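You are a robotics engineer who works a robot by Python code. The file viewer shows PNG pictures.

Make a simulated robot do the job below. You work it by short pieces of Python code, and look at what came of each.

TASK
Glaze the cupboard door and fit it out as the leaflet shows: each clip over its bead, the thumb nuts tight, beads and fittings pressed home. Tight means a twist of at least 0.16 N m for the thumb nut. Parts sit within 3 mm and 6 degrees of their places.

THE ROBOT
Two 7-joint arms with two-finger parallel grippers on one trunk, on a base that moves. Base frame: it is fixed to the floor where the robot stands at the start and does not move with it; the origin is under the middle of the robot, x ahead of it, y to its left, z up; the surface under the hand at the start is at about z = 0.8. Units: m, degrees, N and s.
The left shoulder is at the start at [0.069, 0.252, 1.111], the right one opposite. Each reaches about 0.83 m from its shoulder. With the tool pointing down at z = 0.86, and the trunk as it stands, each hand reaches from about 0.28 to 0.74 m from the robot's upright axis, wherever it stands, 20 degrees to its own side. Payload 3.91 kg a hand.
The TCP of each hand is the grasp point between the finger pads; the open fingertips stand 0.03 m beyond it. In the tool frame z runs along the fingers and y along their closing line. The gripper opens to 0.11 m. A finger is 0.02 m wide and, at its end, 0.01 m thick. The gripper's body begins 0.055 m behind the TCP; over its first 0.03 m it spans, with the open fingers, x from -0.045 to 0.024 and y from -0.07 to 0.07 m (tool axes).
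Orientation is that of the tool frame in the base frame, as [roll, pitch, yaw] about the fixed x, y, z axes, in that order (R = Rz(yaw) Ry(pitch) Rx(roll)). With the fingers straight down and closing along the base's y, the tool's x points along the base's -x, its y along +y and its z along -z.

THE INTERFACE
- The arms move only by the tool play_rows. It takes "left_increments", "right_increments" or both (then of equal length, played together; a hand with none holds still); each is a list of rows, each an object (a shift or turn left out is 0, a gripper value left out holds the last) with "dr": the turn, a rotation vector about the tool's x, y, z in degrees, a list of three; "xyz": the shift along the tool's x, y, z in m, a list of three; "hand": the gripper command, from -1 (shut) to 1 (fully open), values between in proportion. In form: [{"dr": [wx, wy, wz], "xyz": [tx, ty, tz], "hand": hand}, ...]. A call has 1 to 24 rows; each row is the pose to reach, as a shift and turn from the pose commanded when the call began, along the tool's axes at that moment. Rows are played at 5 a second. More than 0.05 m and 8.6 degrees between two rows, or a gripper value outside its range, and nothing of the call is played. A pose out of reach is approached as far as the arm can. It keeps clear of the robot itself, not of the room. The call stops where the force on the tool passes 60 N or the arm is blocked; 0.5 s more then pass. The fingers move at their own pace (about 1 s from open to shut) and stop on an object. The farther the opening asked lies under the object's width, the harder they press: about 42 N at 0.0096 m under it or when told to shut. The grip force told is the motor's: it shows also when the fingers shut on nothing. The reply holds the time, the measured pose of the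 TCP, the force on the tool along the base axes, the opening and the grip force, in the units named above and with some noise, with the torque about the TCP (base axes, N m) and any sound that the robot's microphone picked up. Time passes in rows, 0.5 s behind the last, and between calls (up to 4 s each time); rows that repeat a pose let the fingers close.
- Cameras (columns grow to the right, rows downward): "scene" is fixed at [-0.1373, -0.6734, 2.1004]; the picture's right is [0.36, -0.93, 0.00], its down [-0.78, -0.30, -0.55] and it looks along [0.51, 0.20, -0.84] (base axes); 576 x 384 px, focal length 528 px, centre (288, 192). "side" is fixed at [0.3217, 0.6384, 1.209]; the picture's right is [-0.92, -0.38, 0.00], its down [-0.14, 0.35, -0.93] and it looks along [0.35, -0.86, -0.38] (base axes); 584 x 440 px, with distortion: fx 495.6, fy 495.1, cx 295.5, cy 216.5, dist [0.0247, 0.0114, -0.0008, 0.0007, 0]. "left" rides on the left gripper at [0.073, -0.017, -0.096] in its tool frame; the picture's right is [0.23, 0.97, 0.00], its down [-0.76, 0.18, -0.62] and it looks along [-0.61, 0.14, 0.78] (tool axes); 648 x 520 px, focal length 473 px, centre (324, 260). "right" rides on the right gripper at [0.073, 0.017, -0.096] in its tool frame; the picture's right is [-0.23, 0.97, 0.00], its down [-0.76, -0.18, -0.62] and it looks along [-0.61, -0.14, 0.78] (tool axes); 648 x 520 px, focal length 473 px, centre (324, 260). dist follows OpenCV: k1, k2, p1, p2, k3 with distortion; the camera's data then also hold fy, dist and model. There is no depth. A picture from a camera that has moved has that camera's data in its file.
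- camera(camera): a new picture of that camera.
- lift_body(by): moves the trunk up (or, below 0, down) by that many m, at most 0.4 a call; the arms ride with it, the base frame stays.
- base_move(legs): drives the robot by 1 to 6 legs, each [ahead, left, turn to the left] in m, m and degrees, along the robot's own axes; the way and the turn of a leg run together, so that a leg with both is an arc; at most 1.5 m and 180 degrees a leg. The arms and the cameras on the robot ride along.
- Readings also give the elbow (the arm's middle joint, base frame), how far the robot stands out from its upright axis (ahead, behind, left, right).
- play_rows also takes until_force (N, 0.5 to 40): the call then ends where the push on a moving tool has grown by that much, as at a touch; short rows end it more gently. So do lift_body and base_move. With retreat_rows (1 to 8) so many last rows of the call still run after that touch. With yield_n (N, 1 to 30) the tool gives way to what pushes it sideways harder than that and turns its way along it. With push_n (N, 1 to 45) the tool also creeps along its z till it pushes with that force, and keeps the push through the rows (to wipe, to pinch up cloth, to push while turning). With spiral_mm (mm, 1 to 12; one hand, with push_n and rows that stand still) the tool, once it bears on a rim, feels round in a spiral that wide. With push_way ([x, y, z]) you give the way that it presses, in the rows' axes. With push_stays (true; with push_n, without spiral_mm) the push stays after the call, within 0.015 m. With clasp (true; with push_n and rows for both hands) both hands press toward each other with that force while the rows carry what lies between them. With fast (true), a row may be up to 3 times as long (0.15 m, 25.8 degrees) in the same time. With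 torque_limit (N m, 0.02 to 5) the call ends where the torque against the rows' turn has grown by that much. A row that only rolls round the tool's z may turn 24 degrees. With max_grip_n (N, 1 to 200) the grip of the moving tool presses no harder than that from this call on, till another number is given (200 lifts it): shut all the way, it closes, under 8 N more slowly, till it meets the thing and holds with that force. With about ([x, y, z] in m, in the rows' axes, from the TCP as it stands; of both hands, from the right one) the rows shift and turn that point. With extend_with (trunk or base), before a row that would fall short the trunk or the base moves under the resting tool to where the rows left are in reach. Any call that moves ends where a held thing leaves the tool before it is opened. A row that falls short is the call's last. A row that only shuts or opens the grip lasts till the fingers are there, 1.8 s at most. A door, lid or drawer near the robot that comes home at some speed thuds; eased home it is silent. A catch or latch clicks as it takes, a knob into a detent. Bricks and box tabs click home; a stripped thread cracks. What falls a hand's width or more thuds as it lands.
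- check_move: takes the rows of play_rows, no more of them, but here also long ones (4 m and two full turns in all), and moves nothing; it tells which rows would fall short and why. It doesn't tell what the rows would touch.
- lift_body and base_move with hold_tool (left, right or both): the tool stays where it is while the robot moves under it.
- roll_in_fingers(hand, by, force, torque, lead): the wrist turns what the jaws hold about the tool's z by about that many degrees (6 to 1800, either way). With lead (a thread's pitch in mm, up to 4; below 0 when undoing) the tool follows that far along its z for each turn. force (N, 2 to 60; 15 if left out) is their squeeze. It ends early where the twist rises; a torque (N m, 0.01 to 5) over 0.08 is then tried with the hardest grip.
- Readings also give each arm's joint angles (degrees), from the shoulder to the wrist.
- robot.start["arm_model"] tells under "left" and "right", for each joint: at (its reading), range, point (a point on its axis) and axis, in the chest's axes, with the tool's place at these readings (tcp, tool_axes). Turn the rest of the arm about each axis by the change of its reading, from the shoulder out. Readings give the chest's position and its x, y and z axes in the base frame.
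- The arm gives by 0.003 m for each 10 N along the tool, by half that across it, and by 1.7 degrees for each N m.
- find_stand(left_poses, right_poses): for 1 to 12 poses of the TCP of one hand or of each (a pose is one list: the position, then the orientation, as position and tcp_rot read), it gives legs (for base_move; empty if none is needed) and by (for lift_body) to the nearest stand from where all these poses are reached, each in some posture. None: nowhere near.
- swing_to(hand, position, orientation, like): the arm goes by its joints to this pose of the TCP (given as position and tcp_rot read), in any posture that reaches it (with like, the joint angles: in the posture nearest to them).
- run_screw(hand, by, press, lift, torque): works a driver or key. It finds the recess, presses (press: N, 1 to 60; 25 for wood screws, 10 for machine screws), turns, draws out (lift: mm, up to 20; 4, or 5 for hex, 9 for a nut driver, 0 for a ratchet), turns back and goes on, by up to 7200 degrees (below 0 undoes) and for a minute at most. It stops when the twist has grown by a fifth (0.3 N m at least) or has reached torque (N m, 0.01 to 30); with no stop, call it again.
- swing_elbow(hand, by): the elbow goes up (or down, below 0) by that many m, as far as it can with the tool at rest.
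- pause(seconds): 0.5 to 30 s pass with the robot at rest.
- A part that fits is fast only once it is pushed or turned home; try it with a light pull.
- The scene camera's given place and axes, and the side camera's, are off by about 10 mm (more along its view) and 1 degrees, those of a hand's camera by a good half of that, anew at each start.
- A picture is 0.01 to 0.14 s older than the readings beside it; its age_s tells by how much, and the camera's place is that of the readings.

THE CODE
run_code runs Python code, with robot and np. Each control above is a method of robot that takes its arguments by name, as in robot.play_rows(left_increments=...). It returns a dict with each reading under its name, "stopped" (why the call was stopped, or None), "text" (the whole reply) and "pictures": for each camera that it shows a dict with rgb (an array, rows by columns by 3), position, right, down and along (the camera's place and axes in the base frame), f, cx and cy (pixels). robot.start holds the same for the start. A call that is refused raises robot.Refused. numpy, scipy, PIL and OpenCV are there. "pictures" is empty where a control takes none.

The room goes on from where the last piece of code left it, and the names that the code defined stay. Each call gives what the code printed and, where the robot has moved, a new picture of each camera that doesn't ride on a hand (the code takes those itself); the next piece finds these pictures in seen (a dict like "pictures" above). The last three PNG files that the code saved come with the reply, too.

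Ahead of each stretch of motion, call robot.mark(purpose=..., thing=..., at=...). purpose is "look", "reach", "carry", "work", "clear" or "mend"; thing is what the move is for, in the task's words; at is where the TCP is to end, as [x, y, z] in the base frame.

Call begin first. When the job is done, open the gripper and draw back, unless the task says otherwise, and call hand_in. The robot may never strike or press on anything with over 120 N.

Request:
begin()

```text
The code runs in /workdir/runs/start0.
time: 0.0
left_position: [0.4328, -0.0063, 1.1355]
left_tcp_rot: [179.9, -0.1, -179.8]
left_contact_force: [-0.1, 0.5, 0.1]
left_wrist_torque: [-0.03, 0.01, 0.03]
left_opening: 0.11
left_gripper_force: 0.0
left_joint angles: [139.6, 10.3, -77.3, 89.9, -69.0, 105.5, -95.1]
left_elbow: [0.3768, 0.2827, 1.2316]
right_position: [0.3265, -0.3928, 1.1573]
right_tcp_rot: [179.9, 0.0, 179.9]
right_contact_force: [0.9, 0.0, 0.3]
right_wrist_torque: [-0.01, 0.05, 0.0]
right_opening: 0.1102
right_gripper_force: 0.1
right_joint angles: [36.3, 113.8, 24.1, 118.8, -53.0, 103.5, -143.0]
right_elbow: [0.0768, -0.5526, 1.257]
trunk travel left (down, up): [-0.375, 0.139]
robot x, y, heading: [-0.0005, -0.0003, -0.0]
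stands out: [0.481, 0.3, 0.347, 0.631]
chest position: [0.052, -0.0001, 1.1207]
chest axes: [[0.8749, 0.0, -0.4843], [0.0, 1.0, 0.0], [0.4843, 0.0, 0.8749]]
at 0 s; pictures: scene, side
```

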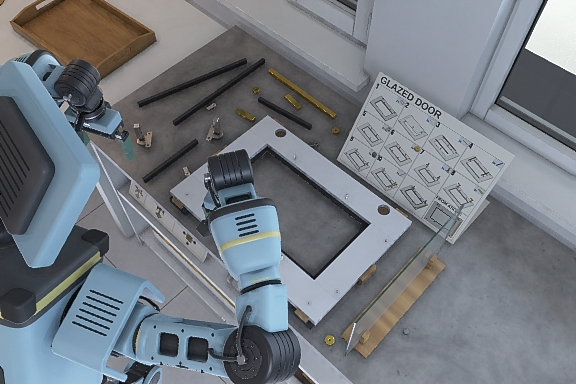

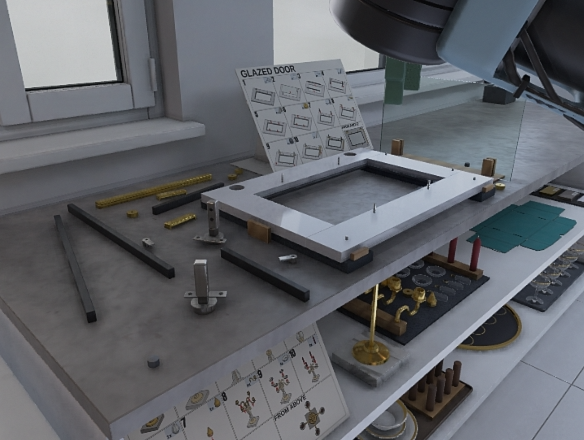

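```python
from PIL import Image
import cv2, json
print(robot.start.keys())
print(robot.start['arm_model'])
P={}
for c in ['scene','side','left','right']:
    r=robot.camera(camera=c)
    P[c]=r['pictures'][c]
    print(c,{k:v for k,v in P[c].items() if k!='rgb'})
def save(im,name,scale=1,box=None):
    if isinstance(im,dict): im=im['rgb']
    im=np.asarray(im)
    if box: im=im[box[1]:box[3],box[0]:box[2]]
    if scale!=1: im=cv2.resize(im,None,fx=scale,fy=scale,interpolation=cv2.INTER_CUBIC)
    Image.fromarray(im).save(name)
save(P['left'],'l.png',2);save(P['right'],'r.png',2);save(P['scene'],'s.png',6,(325,60,525,250))
```

```text
dict_keys(['stopped', 'text', 'time', 'left_position', 'left_tcp_rot', 'left_contact_force', 'left_wrist_torque', 'left_opening', 'left_gripper_force', 'left_joint angles', 'left_elbow', 'right_position', 'right_tcp_rot', 'right_contact_force', 'right_wrist_torque', 'right_opening', 'right_gripper_force', 'right_joint angles', 'right_elbow', 'trunk travel left (down, up)', 'robot x, y, heading', 'stands out', 'chest position', 'chest axes', 'pictures', 'arm_model'])
{'left': {'at': [139.58, 10.25, -77.28, 89.9, -68.97, 105.5, -95.07], 'range': [[-66.0, 170.0], [-23.0, 147.0], [-147.0, 147.0], [2.0, 144.0], [-164.0, 164.0], [-115.0, 115.0], [-172.0, 172.0]], 'point': [[0.02, 0.182, 0.0], [0.02, 0.252, 0.0], [0.0837, 0.2698, 0.0748], [0.2307, 0.2824, 0.2576], [0.2445, 0.1935, 0.3072], [0.2332, -0.0069, 0.3649], [0.2599, -0.007, 0.3168]], 'axis': [[0.0, -1.0, 0.0], [-0.7613, 0.0, 0.6484], [-0.638, -0.178, -0.7492], [0.7681, -0.2167, -0.6026], [0.054, 0.9596, -0.2763], [0.8712, 0.09, 0.4826], [-0.4846, 0.0006, 0.8747]], 'slides': [False, False, False, False, False, False, False], 'tcp': [0.3253, -0.0071, 0.1987], 'tool_axes': [[-0.8747, -0.0017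, -0.4846], [-0.0012, 1.0, -0.0013], [0.4846, -0.0006, -0.8747]]}, 'right': {'at': [36.33, 113.77, 24.07, 118.84, -53.0, 103.54, -143.01], 'range': [[-66.0, 170.0], [-23.0, 147.0], [-147.0, 147.0], [2.0, 144.0], [-164.0, 164.0], [-115.0, 115.0], [-172.0, 172.0]], 'point': [[0.02, -0.182, 0.0], [0.02, -0.252, 0.0], [-0.0038, -0.3434, 0.0324], [-0.044, -0.5516, 0.1333], [0.0128, -0.5158, 0.2111], [0.131, -0.3935, 0.3324], [0.1576, -0.3935, 0.2842]], 'axis': [[0.0, -1.0, 0.0], [-0.8056, 0.0, -0.5924], [-0.2388, -0.9152, 0.3247], [-0.8236, 0.368, 0.4316], [0.5658, 0.5854, 0.5806], [-0.5268, 0.7984, -0.2916], [0.4842, -0.0001, -0.8749]], 'slides': [False, False, False, False, False, False, False], 'tcp': [0.223, -0.3935, 0.1661], 'tool_axes': [[-0.8749, -0.0006, -0.4842], [-0.0005, 1.0, -0.0004], [0.4842, -0.0001, -0.8749]]}}
scene {'position': array([-0.1373, -0.6734,  2.1004]), 'right': array([ 0.3593, -0.9332,  0.    ]), 'down': array([-0.7819, -0.3011, -0.5458]), 'along': array([ 0.5094,  0.1961, -0.8379]), 'f': 527.5, 'cx': 288.0, 'cy': 192.0, 'age_s': 0.056}
side {'position': array([0.3217, 0.6384, 1.209 ]), 'right': array([-0.9243, -0.3816,  0.    ]), 'down': array([-0.1447,  0.3506, -0.9253]), 'along': array([ 0.353 , -0.8553, -0.3793]), 'f': 495.6, 'cx': 295.5, 'cy': 216.5, 'fy': 495.1, 'dist': array([ 0.0247,  0.0114, -0.0008,  0.0007,  0.    ]), 'model': 'radial', 'age_s': 0.061}
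left {'position': array([ 0.3604, -0.0231,  1.2329]), 'right': array([-0.2282,  0.9736, -0.002 ]), 'down': array([0.7622, 0.18  , 0.6218]), 'along': array([ 0.6057,  0.1404, -0.7832]), 'f': 472.9, 'cx': 324.0, 'cy': 260.0, 'age_s': 0.02}
right {'position': array([ 0.2541, -0.3764,  1.2537]), 'right': array([ 2.254e-01,  9.743e-01, -3.000e-04]), 'down': array([ 0.7618, -0.176 ,  0.6236]), 'along': array([ 0.6074, -0.1408, -0.7818]), 'f': 472.9, 'cx': 324.0, 'cy': 260.0, 'age_s': 0.042}
at 0 s; pictures: l.png, r.png, s.png
```

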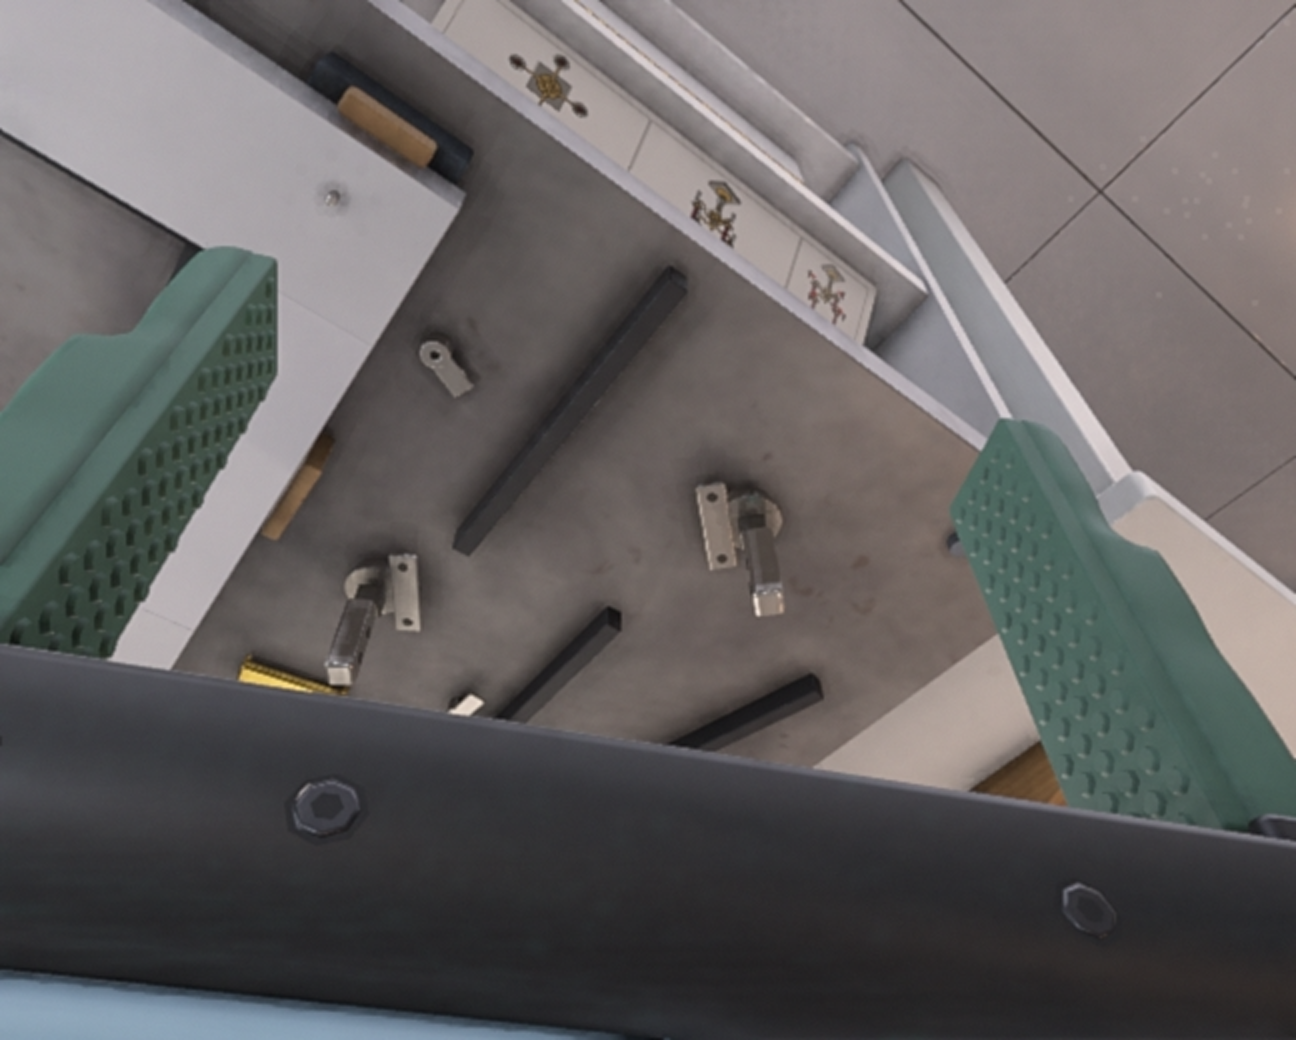

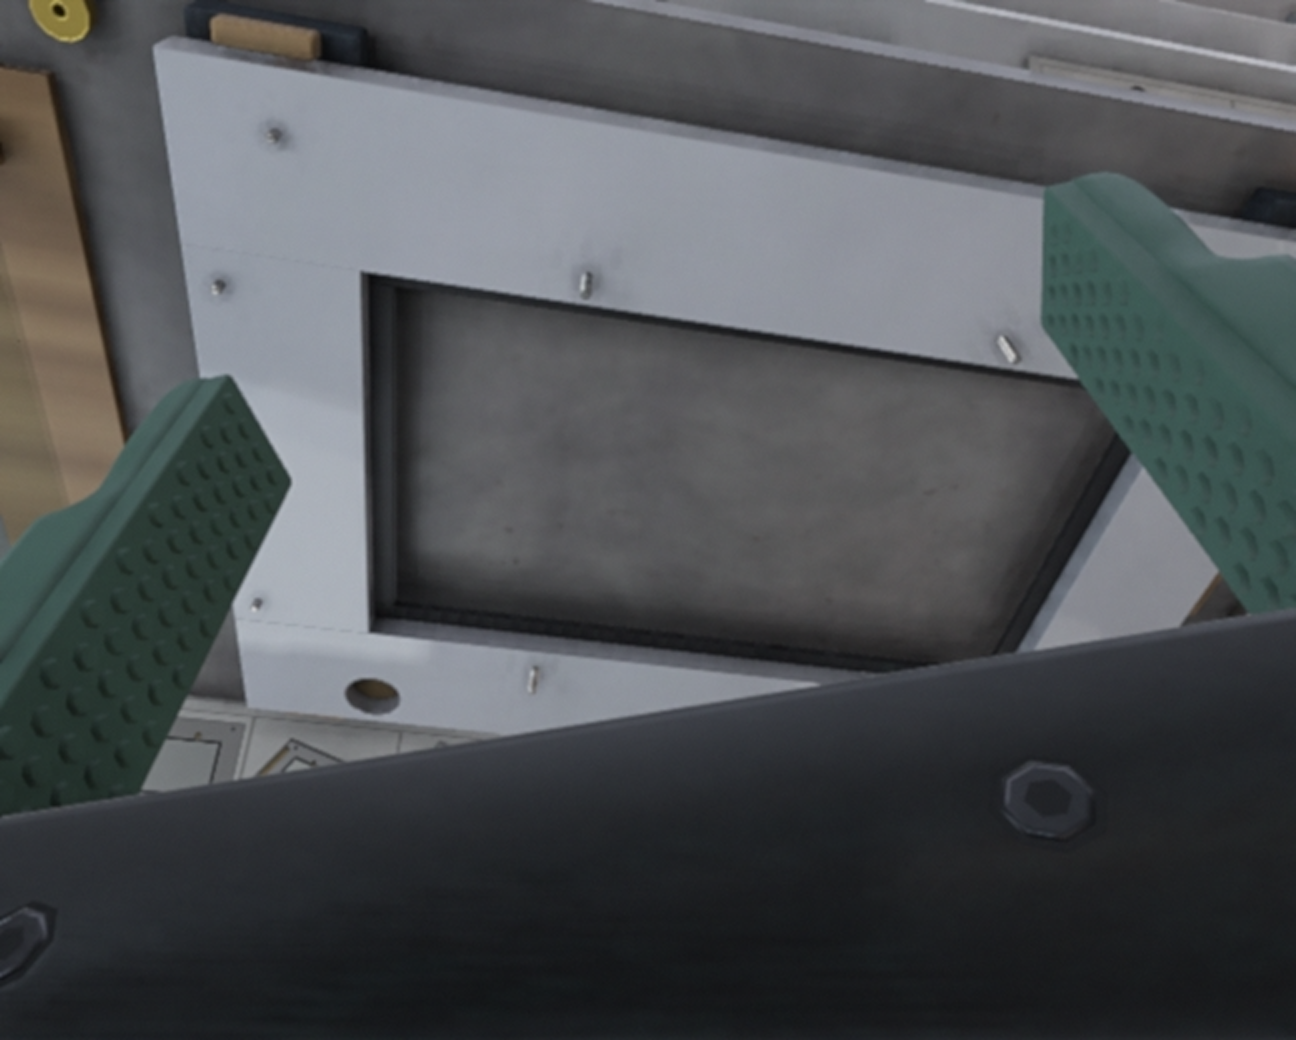

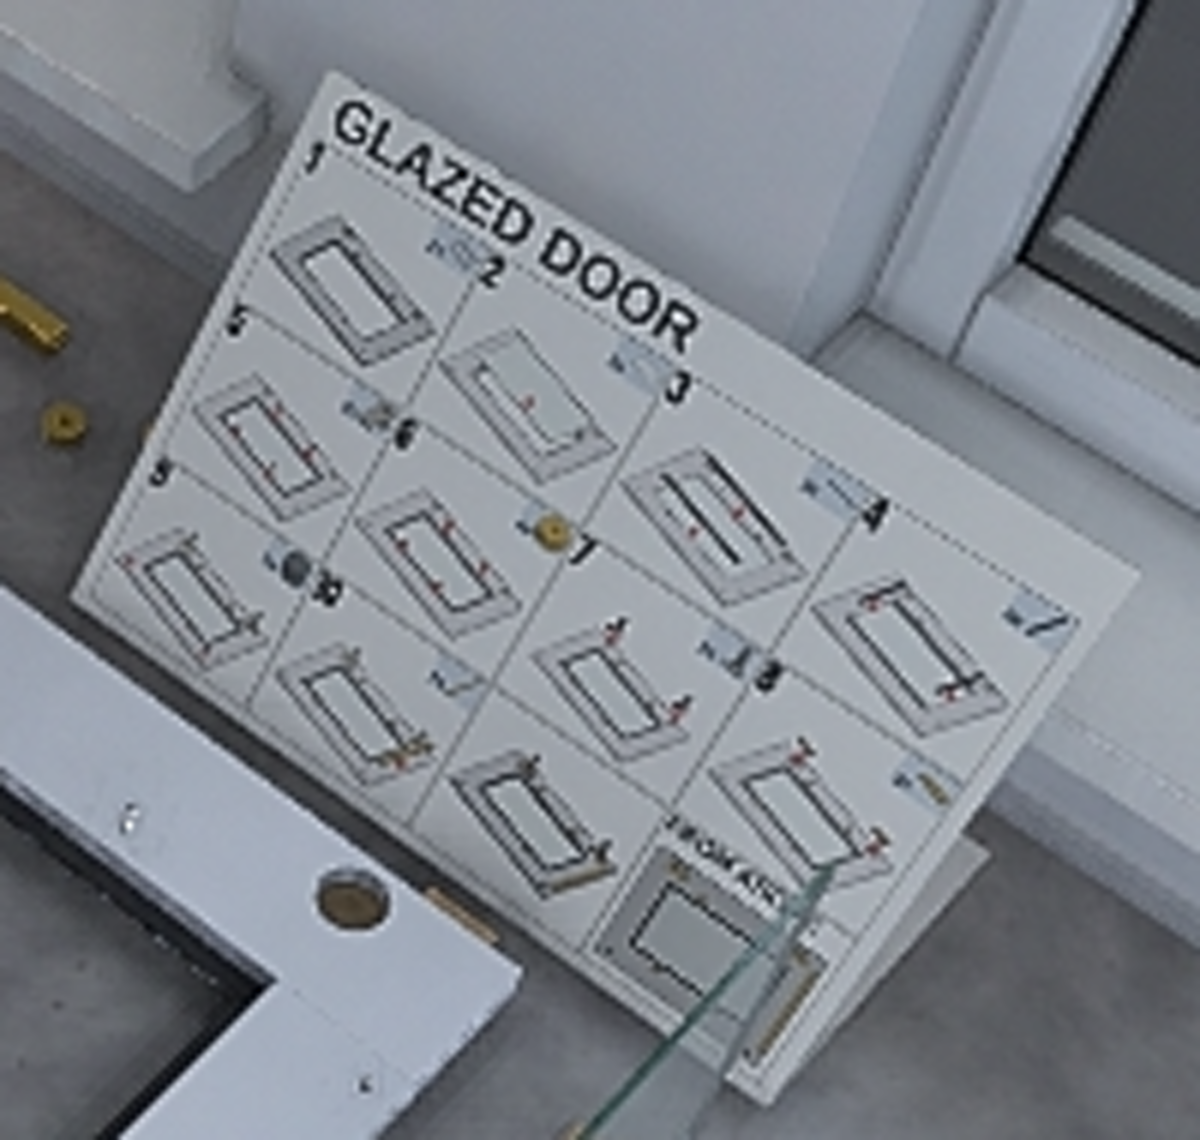

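```python
def avg(c,n=8):
    ims=[];
    for i in range(n):
        p=robot.camera(camera=c)['pictures'][c]; ims.append(p['rgb'].astype(np.float32))
    p=dict(p); p['rgb']=np.clip(np.mean(ims,0)+0.5,0,255).astype(np.uint8); return p
S0=avg('scene');D0=avg('side')
save(S0,'a.png',6,(110,40,350,230));save(D0,'b.png',4,(30,150,350,400));save(S0,'c.png',5,(240,170,480,384))
```

```text
at 0 s; pictures: a.png, b.png, c.png
```

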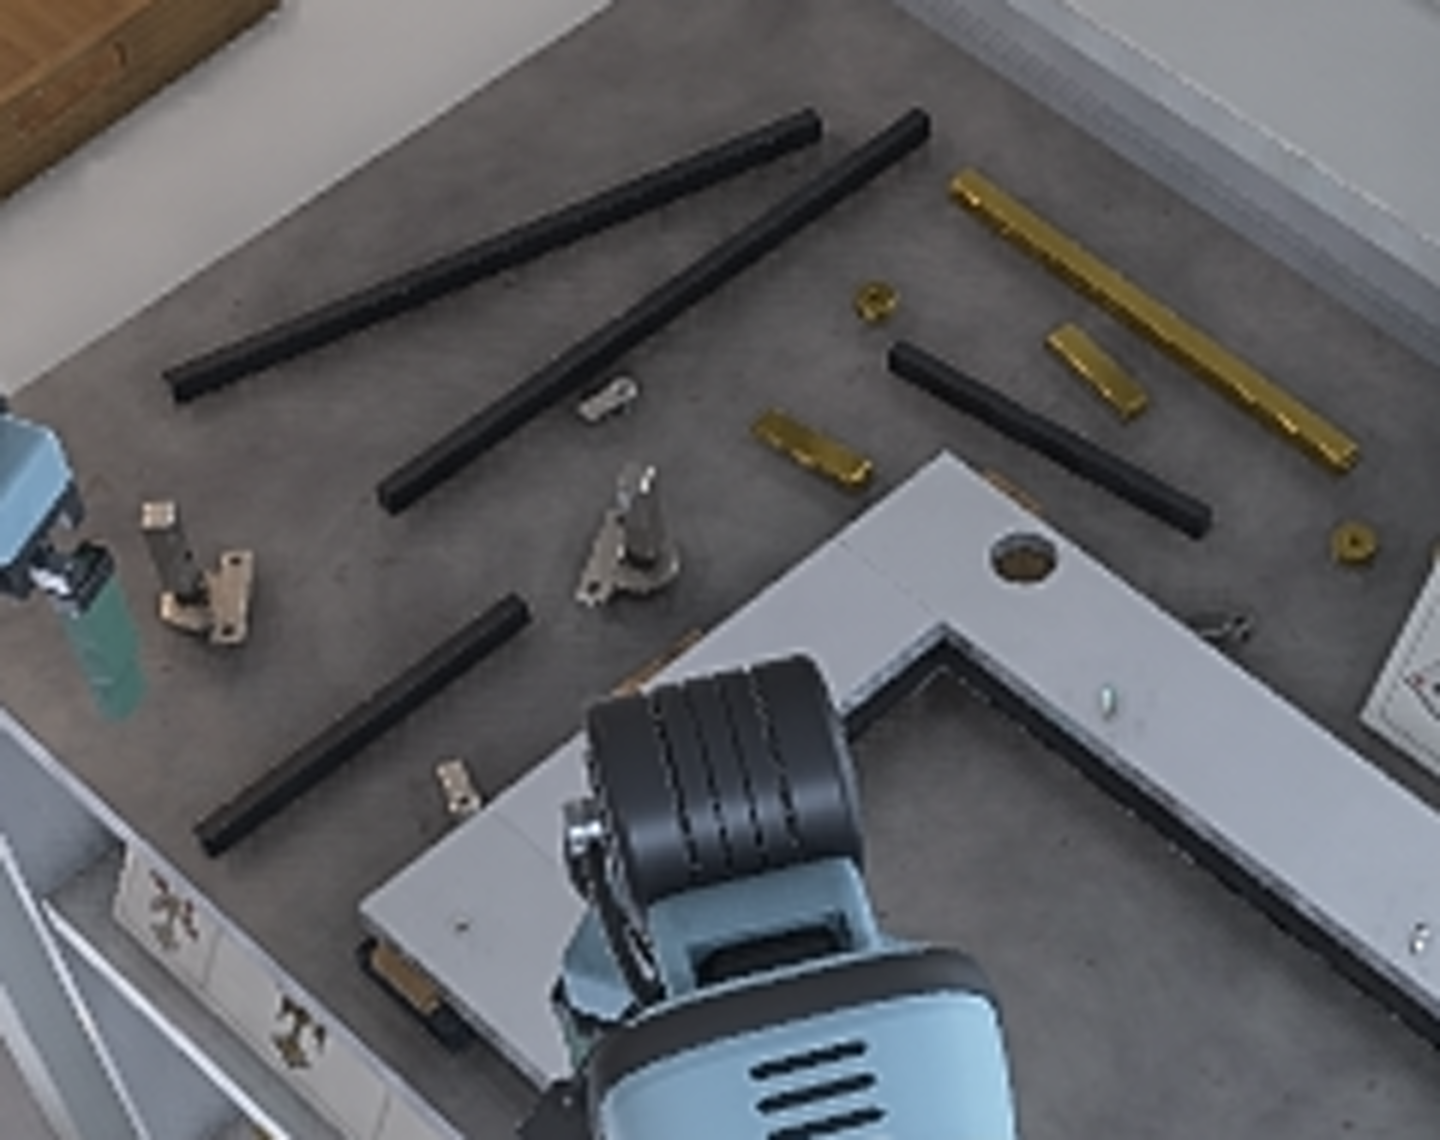

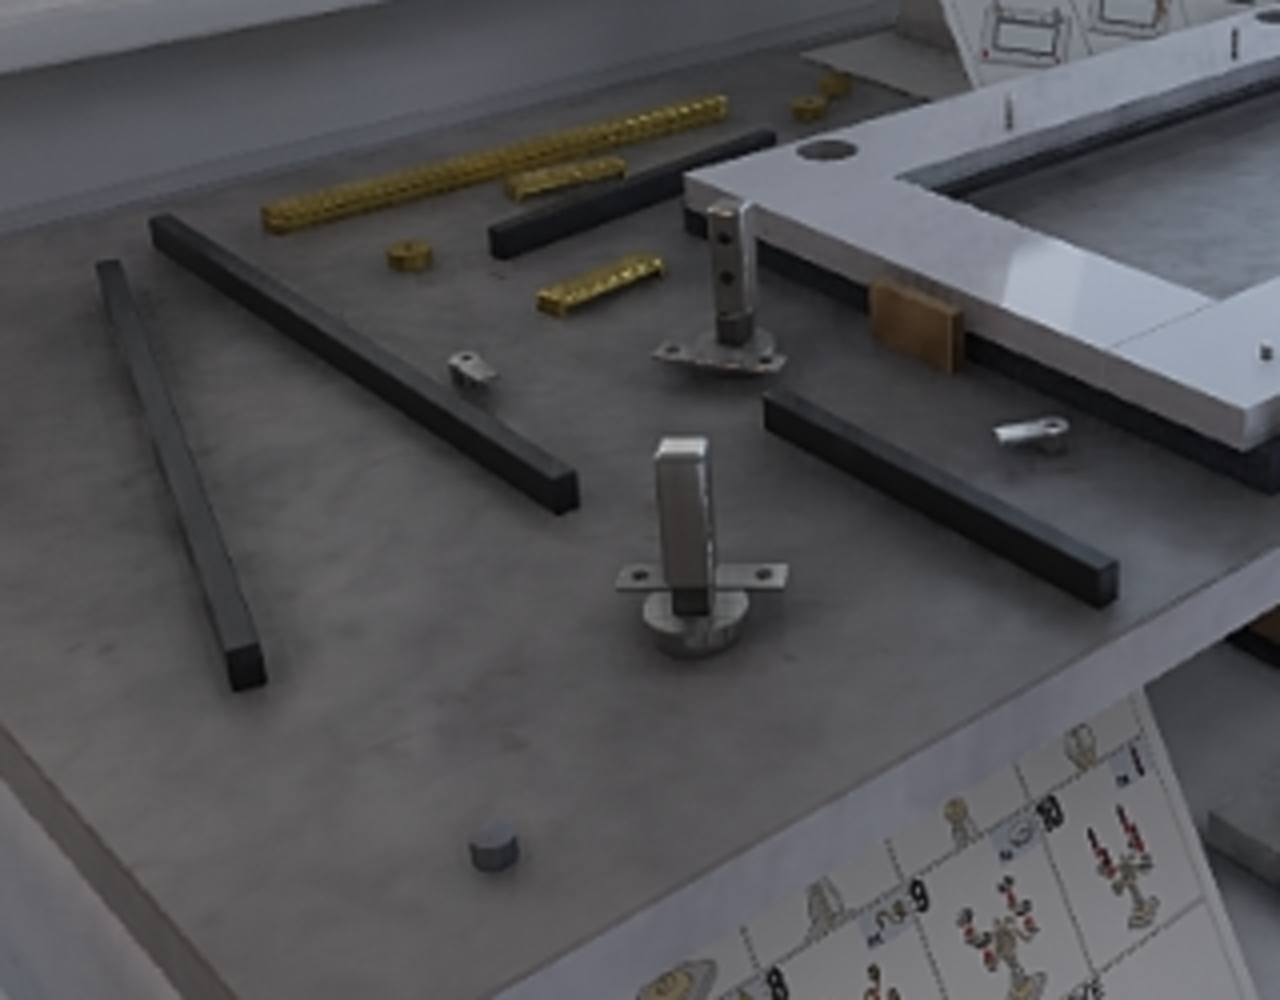

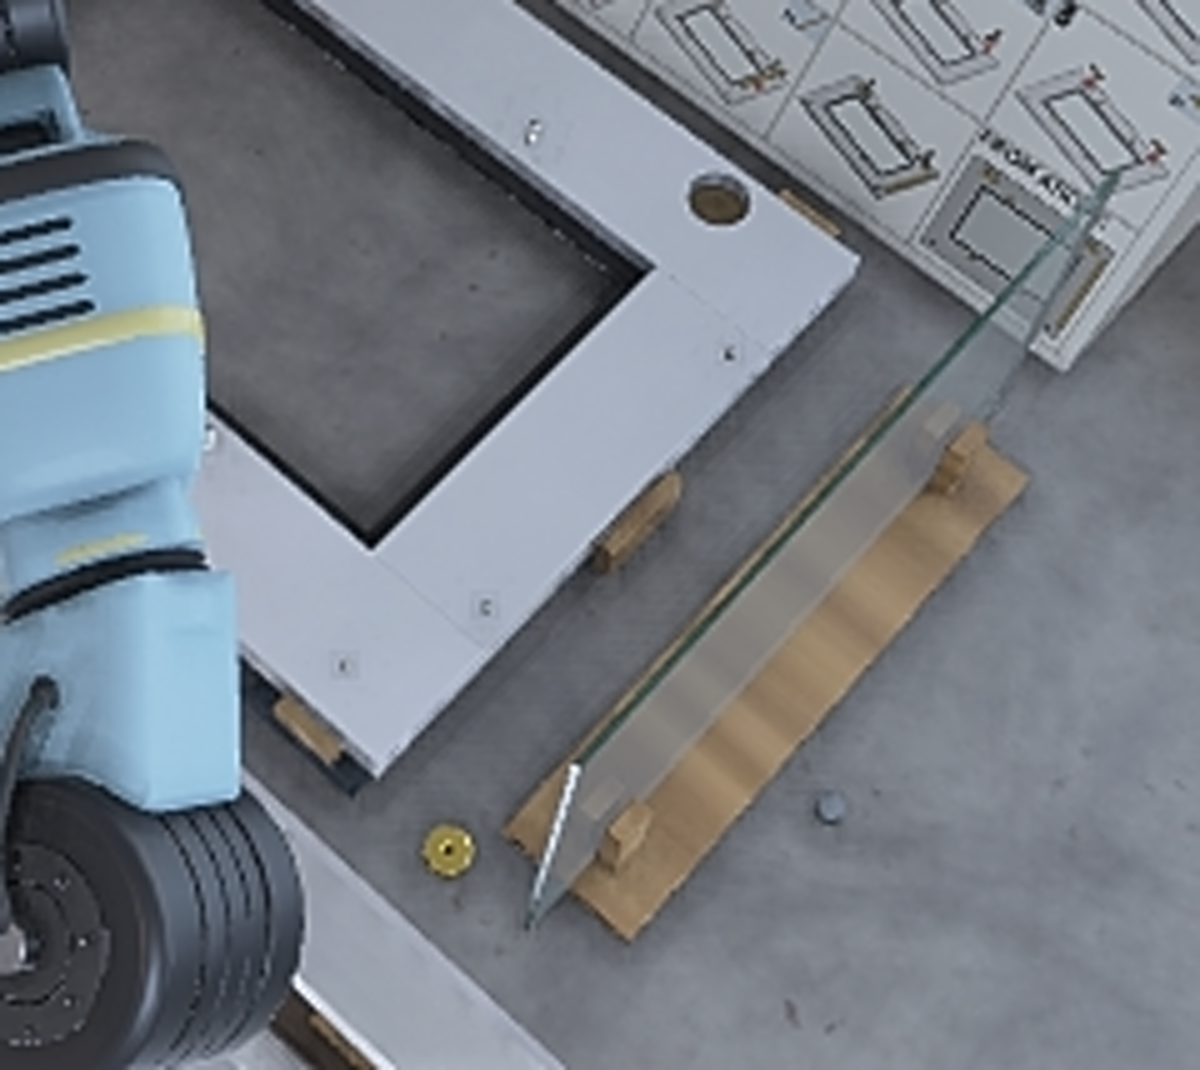

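```python
from scipy.spatial.transform import Rotation as Rot
from scipy.optimize import least_squares
np.set_printoptions(precision=4,suppress=True,linewidth=160)
def camR(p):
    M=np.array([p['right'],p['down'],p['along']],float)
    u,s,vt=np.linalg.svd(M); return u@vt
def proj(p,X):
    X=np.asarray(X,float); c=(X-np.asarray(p['position']))@camR(p).T
    x=c[...,0]/c[...,2]; y=c[...,1]/c[...,2]
    if 'dist' in p:
        k1,k2,p1,p2,k3=p['dist']; r2=x*x+y*y; f=1+k1*r2+k2*r2*r2+k3*r2**3
        x,y=x*f+2*p1*x*y+p2*(r2+2*x*x), y*f+p1*(r2+2*y*y)+2*p2*x*y
    return np.stack([p['f']*x+p['cx'],p.get('fy',p['f'])*y+p['cy']],-1)
def ray(p,uv):
    x=(uv[0]-p['cx'])/p['f']; y=(uv[1]-p['cy'])/p.get('fy',p['f'])
    if 'dist' in p:
        x,y=cv2.undistortPoints(np.array([[[x,y]]],float),np.eye(3),np.array(p['dist'],float))[0,0]
    d=camR(p).T@np.array([x,y,1.]); return d/np.linalg.norm(d)
def onz(p,uv,z):
    d=ray(p,uv); o=np.asarray(p['position']); return o+d*(z-o[2])/d[2]
def tri(obs):
    A=np.zeros((3,3));b=np.zeros(3)
    for p,uv in obs:
        d=ray(p,uv); M=np.eye(3)-np.outer(d,d); A+=M; b+=M@np.asarray(p['position'])
    X=np.linalg.solve(A,b); return X,[np.round(proj(p,X)-uv,1) for p,uv in obs]
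def ortho(p,z,xr,yr,res=0.001,grid=0.05):
    # picture: up=+x, left=+y
    xs=np.arange(xr[1],xr[0],-res); ys=np.arange(yr[1],yr[0],-res)
    X,Y=np.meshgrid(xs,ys,indexing='ij')
    uv=proj(p,np.stack([X,Y,np.full_like(X,z)],-1)).astype(np.float32)
    im=cv2.remap(p['rgb'],uv[...,0]-0.5,uv[...,1]-0.5,cv2.INTER_CUBIC)
    if grid:
        for x in np.arange(np.ceil(xr[0]/grid)*grid,xr[1],grid):
            r=int(round((xr[1]-x)/res)); cv2.line(im,(0,r),(12,r),(255,0,0),1); cv2.putText(im,'%.3f'%x,(14,r+4),0,0.4,(255,255,0),1)
            for y in np.arange(np.ceil(yr[0]/grid)*grid,yr[1],grid):
                c=int(round((yr[1]-y)/res)); cv2.drawMarker(im,(c,r),(0,255,255),cv2.MARKER_CROSS,5,1)
        for y in np.arange(np.ceil(yr[0]/grid)*grid,yr[1],grid):
            c=int(round((yr[1]-y)/res)); cv2.line(im,(c,0),(c,12),(255,0,0),1); cv2.putText(im,'%.3f'%y,(c-20,24),0,0.4,(255,255,0),1)
    return im
save(ortho(S0,0.8,(0.1,1.1),(-1.0,0.4),0.001,0.1),'a.png')
save(D0,'b.png',5,(220,50,540,220))
```

```text
at 0 s; pictures: a.png, b.png
```

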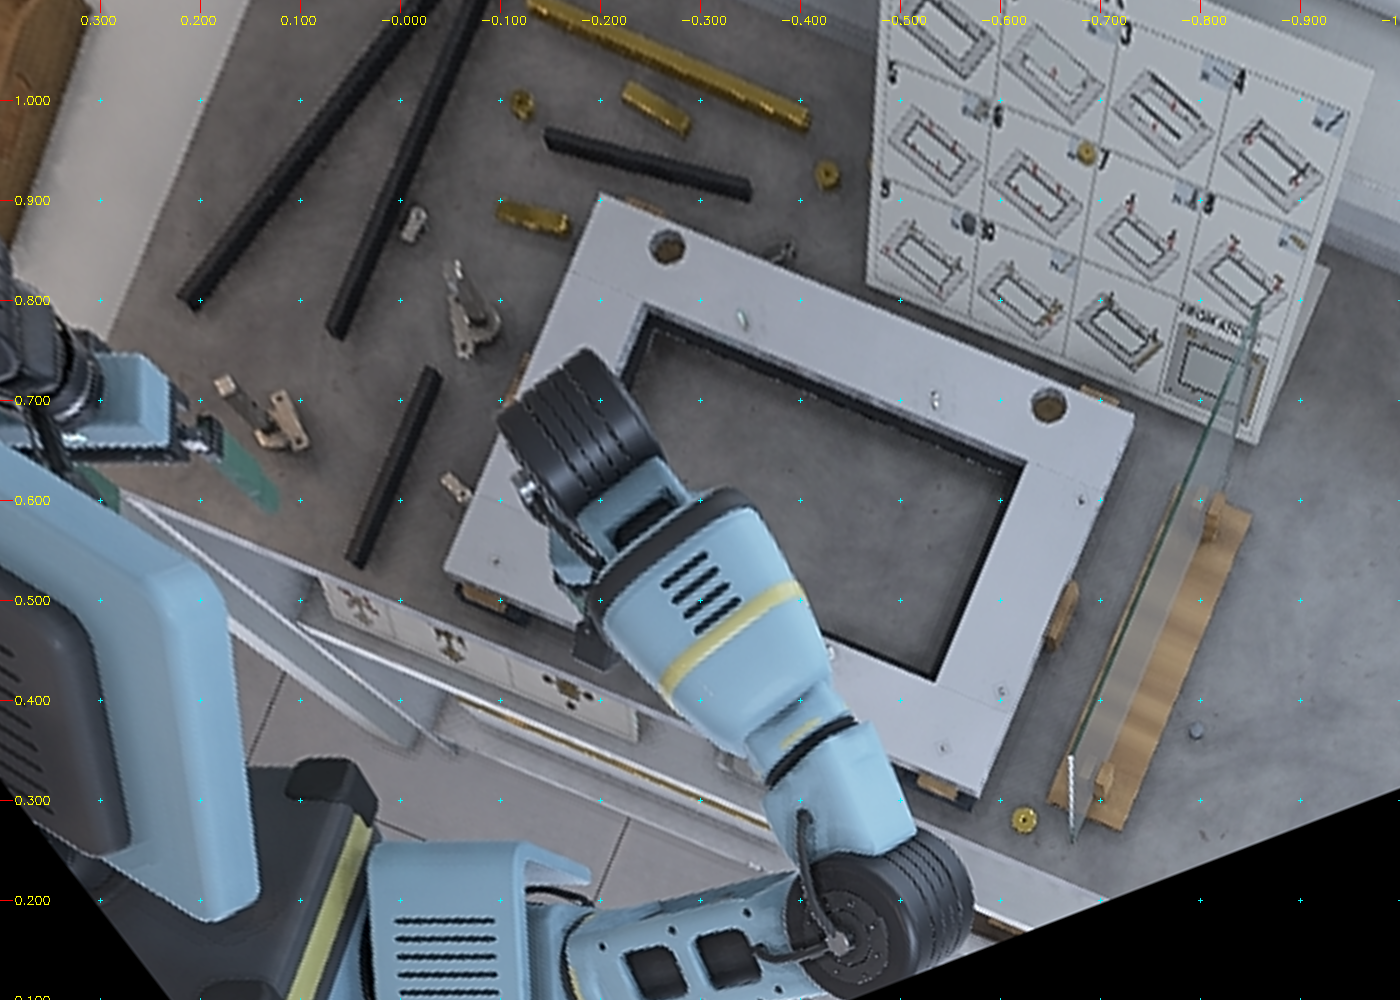

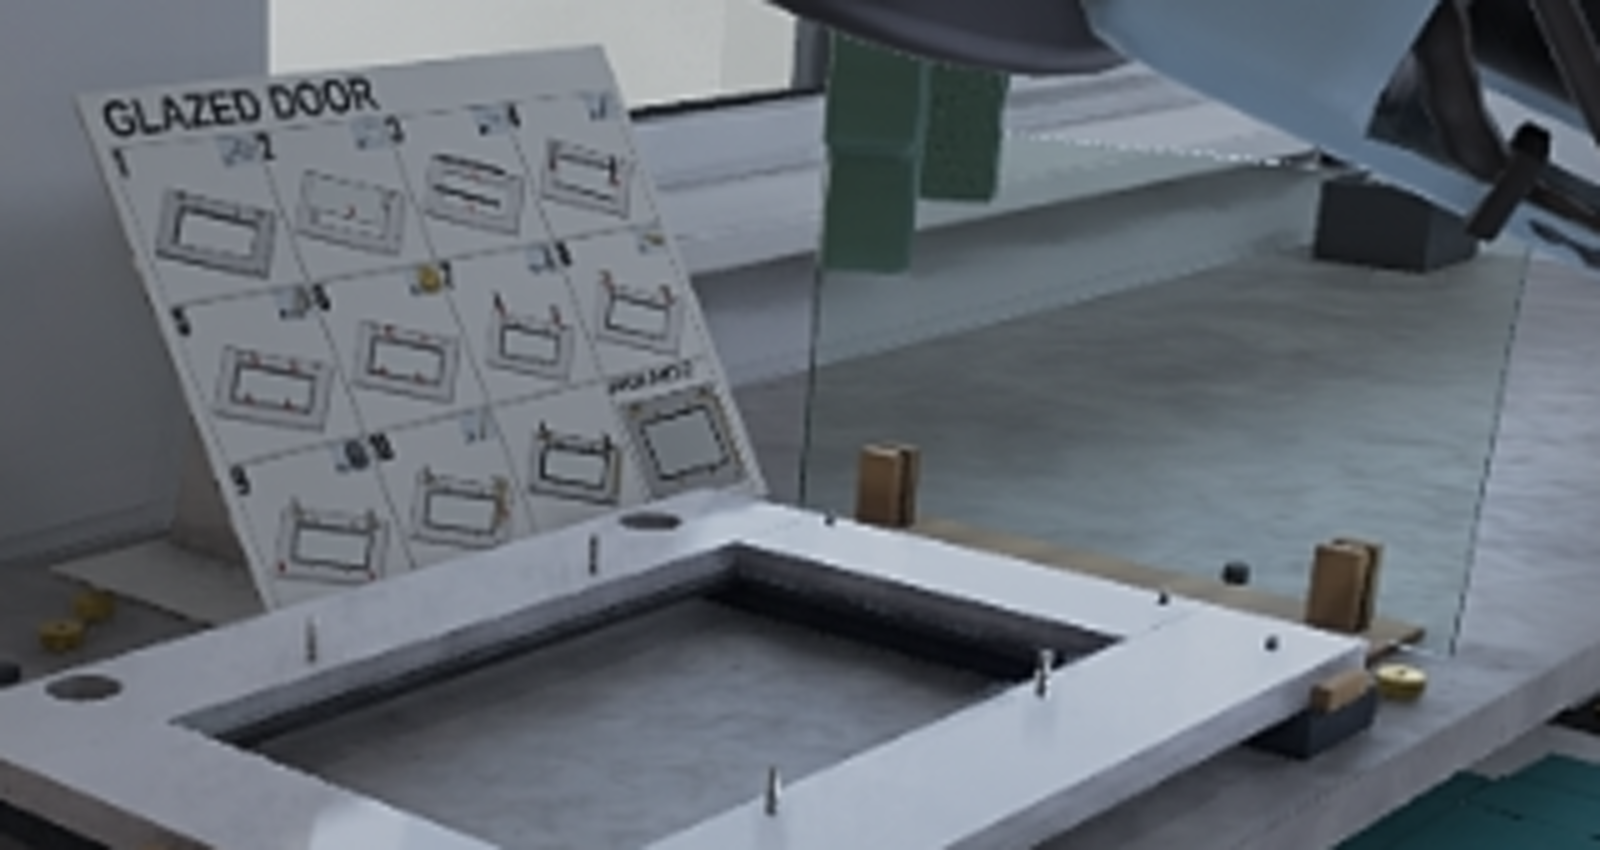

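```python
L0=avg('left');R0=avg('right')
pts={'FL':[(S0,(267.7,115)),(D0,(201.5,193.75))],
'NL':[(S0,(170,191.3)),(D0,(341.25,252)),(L0,(231,103))],
'FR':[(S0,(412,222)),(D0,(371,150.6)),(R0,(123.5,354))],
'NR':[(S0,(315.6,323.6)),(D0,(492.4,178.4)),(R0,(77,23))],
'iFR':[(S0,(371,223.4)),(D0,(367.4,158.4)),(R0,(184.5,316))],
'iNR':[(S0,(314.4,279.8)),(D0,(445,178)),(R0,(180.5,136))],
'iFL':[(S0,(267.5,143.7)),(D0,(254,194.2))],
'holeR':[(S0,(383.8,209.8)),(D0,(350,154.2)),(R0,(186,348))],
'holeL':[(S0,(280.5,132.8)),(D0,(236.8,187.5))],
'nutNR':[(S0,(329.8,340)),(D0,(500.3,185.2)),(R0,(29.5,5))],
}
for k,v in pts.items(): print(k,*tri(v))
```

```text
FL [ 0.8835 -0.2125  0.8451] [array([ 0.2, -2.9]), array([3.3, 2.7])]
NL [ 0.5194 -0.0644  0.8432] [array([ 1.7, -3. ]), array([6.6, 3.3]), array([2.5, 3.4])]
FR [ 0.6553 -0.7332  0.8476] [array([0.6, 0. ]), array([-0.8, -1.8]), array([ 1.7, -4.9])]
NR [ 0.303  -0.5839  0.8418] [array([ 2.8, -3.1]), array([7.7, 1.7]), array([9.9, 9.7])]
iFR [ 0.6242 -0.6316  0.8431] [array([ 2.4, -2.9]), array([4.5, 2.1]), array([5.3, 1.5])]
iNR [ 0.4096 -0.5427  0.8413] [array([ 2.5, -2.3]), array([6.1, 2. ]), array([7.3, 6.4])]
iFL [ 0.7787 -0.2554  0.844 ] [array([ 0.4, -3.2]), array([3.6, 2.9])]
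holeR [ 0.679  -0.6528  0.8435] [array([ 2.4, -2.9]), array([4.4, 2.1]), array([5.2, 1.3])]
holeL [ 0.8319 -0.2766  0.8452] [array([ 0.3, -3.3]), array([3.5, 2.9])]
nutNR [ 0.2842 -0.6284  0.8146] [array([ 2.6, -2.6]), array([6.9, 1.1]), array([10.4,  9.1])]
at 0 s; pictures: none, as the robot has not moved
```

```python
tests={'bar':[1.035,-0.27,0.84],'nutfar':[0.925,-0.428,0.835],'nut2':[0.995,-0.12,0.835],'beadA':[0.965,0.075,0.835],'holeL':[0.832,-0.277,0.9],'holeR':[0.679,-0.653,0.9],'pane':[0.45,-0.76,1.03]}
for k,p in tests.items():
    for h in ['left','right']:
        try:
            r=robot.find_stand(**{h+'_poses':[p+[180,0,157]]})
            print(k,h,r['text'] if 'text' in r else r)
        except Exception as e: print(k,h,'ERR',e)
```

```text
bar left legs: None
by: None
bar right legs: None
by: None
nutfar left legs: [[0.15, -0.075, 0.0], [0.0, 0.0, -90.0]]
by: -0.1
nutfar right legs: [[0.15, -0.075, 0.0], [0.0, 0.0, 30.0]]
by: -0.2
nut2 left legs: [[0.3, 0.225, 0.0], [0.0, 0.0, -90.0]]
by: -0.1
nut2 right legs: [[0.3, 0.225, 0.0], [0.0, 0.0, 30.0]]
by: -0.1
beadA left legs: [[0.225, 0.075, 0.0], [0.0, 0.0, -60.0]]
by: 0.0
beadA right legs: [[0.3, 0.225, 0.0], [0.0, 0.0, 15.0]]
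by: -0.2
holeL left legs: [[0.15, -0.075, 0.0], [0.0, 0.0, -60.0]]
by: 0.0
holeL right legs: [[0.225, 0.075, 0.0], [0.0, 0.0, 15.0]]
by: 0.0
holeR left legs: [[0.075, -0.225, 0.0], [0.0, 0.0, -90.0]]
by: 0.0
holeR right legs: [[0.075, -0.225, 0.0], [0.0, 0.0, 15.0]]
by: 0.0
pane left legs: [[0.0, -0.375, 0.0], [0.0, 0.0, -60.0]]
by: 0.0
pane right legs: [[0.15, -0.075, 0.0]]
by: 0.0
at 0 s; pictures: scene, side
```

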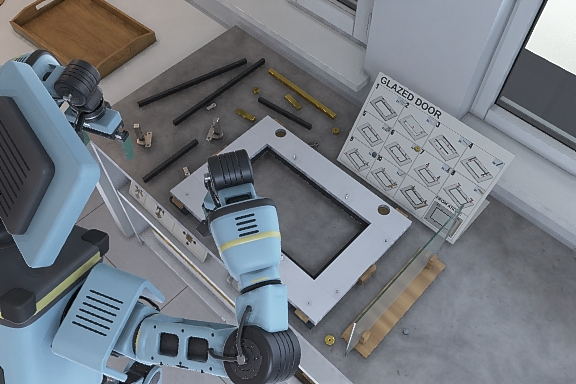

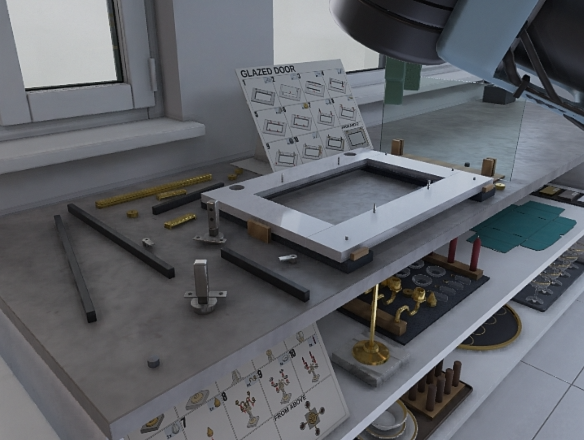

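```python
im=S0['rgb'].astype(np.float32); im=(255*(im/255)**0.7).astype(np.uint8)
save(im,'a.png',4,(0,120,340,384))
im=D0['rgb'].astype(np.float32); im=(255*(im/255)**0.7).astype(np.uint8)
save(im,'b.png',2.4)
print(r.keys()); print(r)
```

```text
dict_keys(['stopped', 'text', 'legs', 'by', 'pictures'])
{'stopped': None, 'text': 'legs: [[0.15, -0.075, 0.0]]\nby: 0.0', 'legs': [[0.15, -0.075, 0.0]], 'by': 0.0, 'pictures': {}}
at 0 s; pictures: a.png, b.png
```

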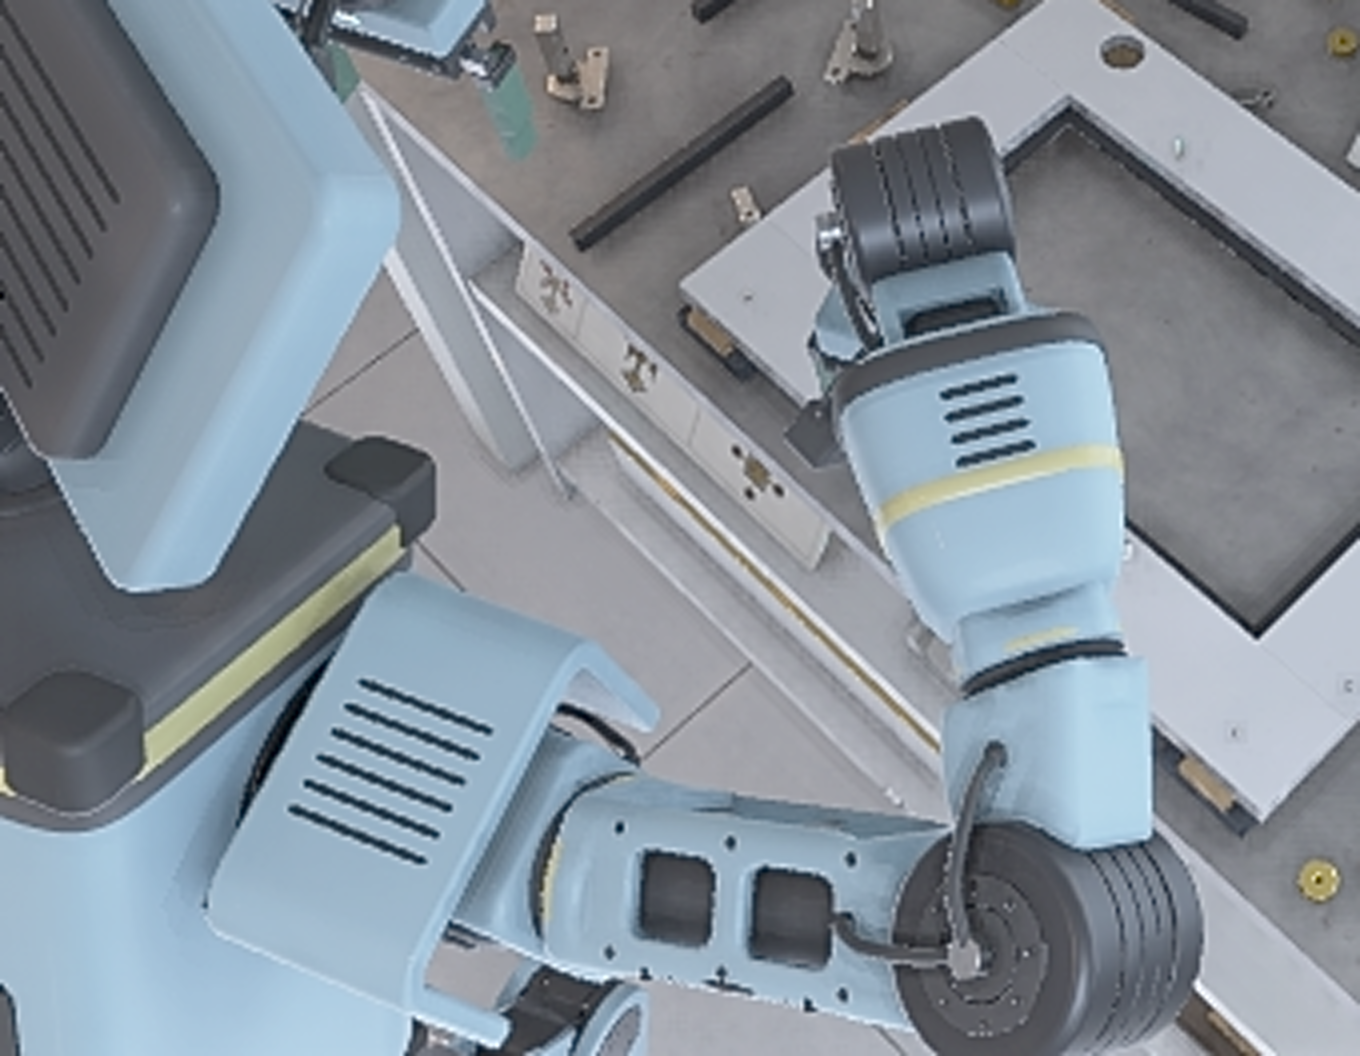

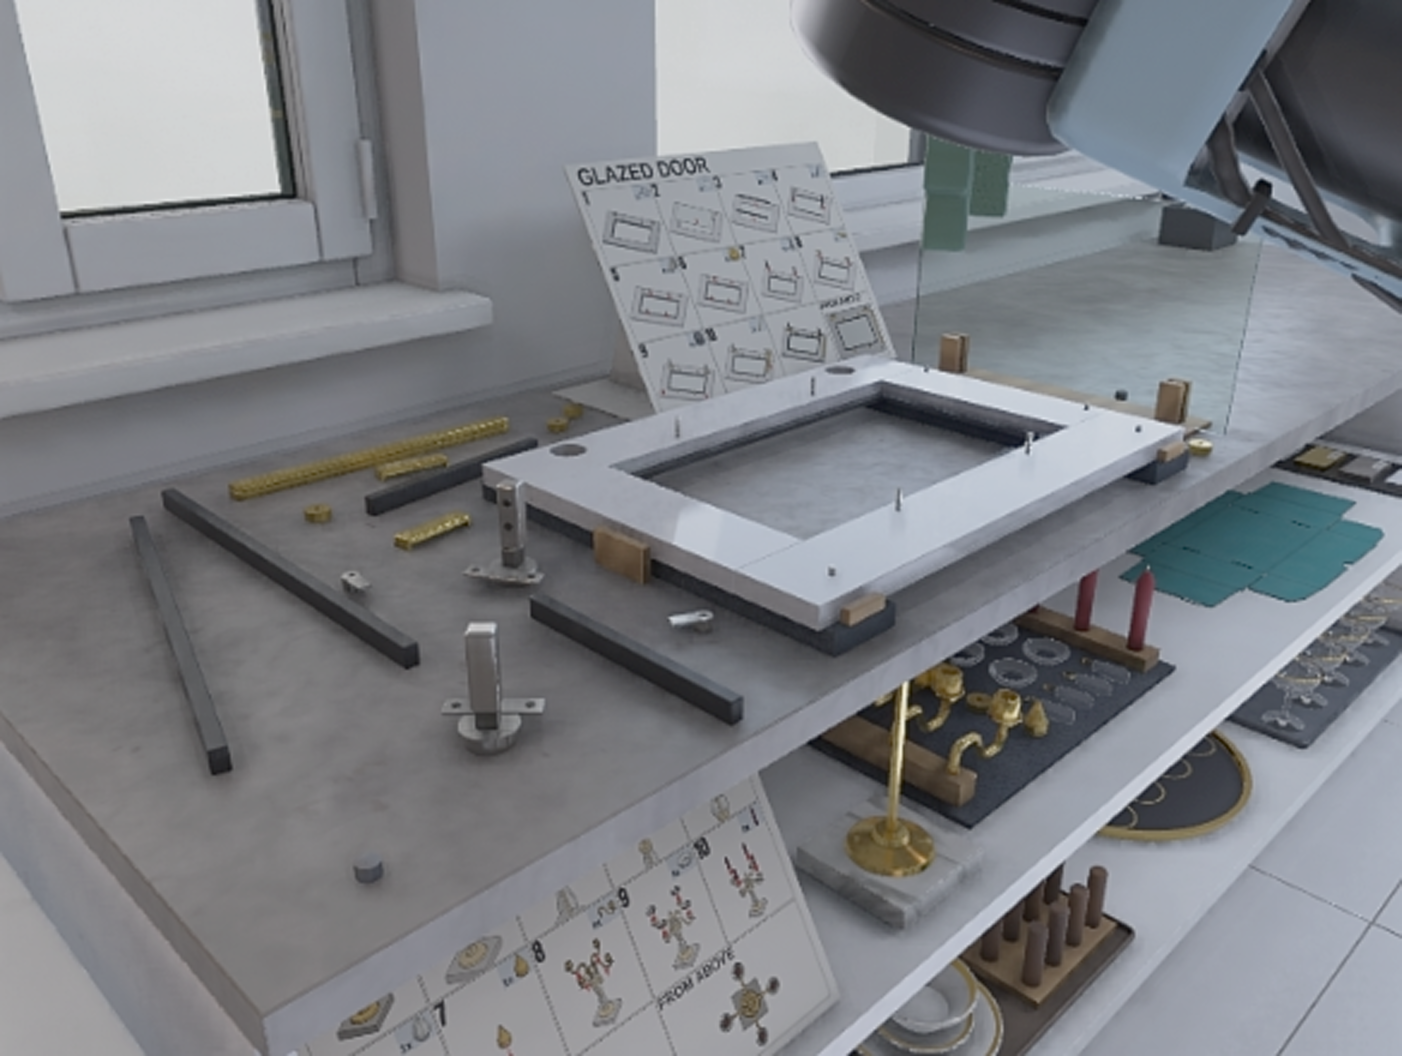

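```python
rs=[robot.camera(camera='left') for i in range(12)]
print(rs[0]['text'])
for k in ['left_position','left_tcp_rot','left_contact_force','left_wrist_torque','robot x, y, heading','chest position']:
    if k in rs[0]:
        a=np.array([r[k] for r in rs]); print(k,a.mean(0),a.std(0))
a=np.array([r['pictures']['left']['position'] for r in rs]);print(a.mean(0),a.std(0))
a=np.array([r['pictures']['left']['along'] for r in rs]);print(a.mean(0),a.std(0))
print(np.std([r['pictures']['left']['rgb'].astype(float) for r in rs],axis=0).mean())
```

```text
taken
[ 0.3604 -0.0231  1.2329] [0. 0. 0.]
[ 0.6057  0.1404 -0.7832] [0. 0. 0.]
5.437982314537446
at 0 s; pictures: none, as the robot has not moved
```

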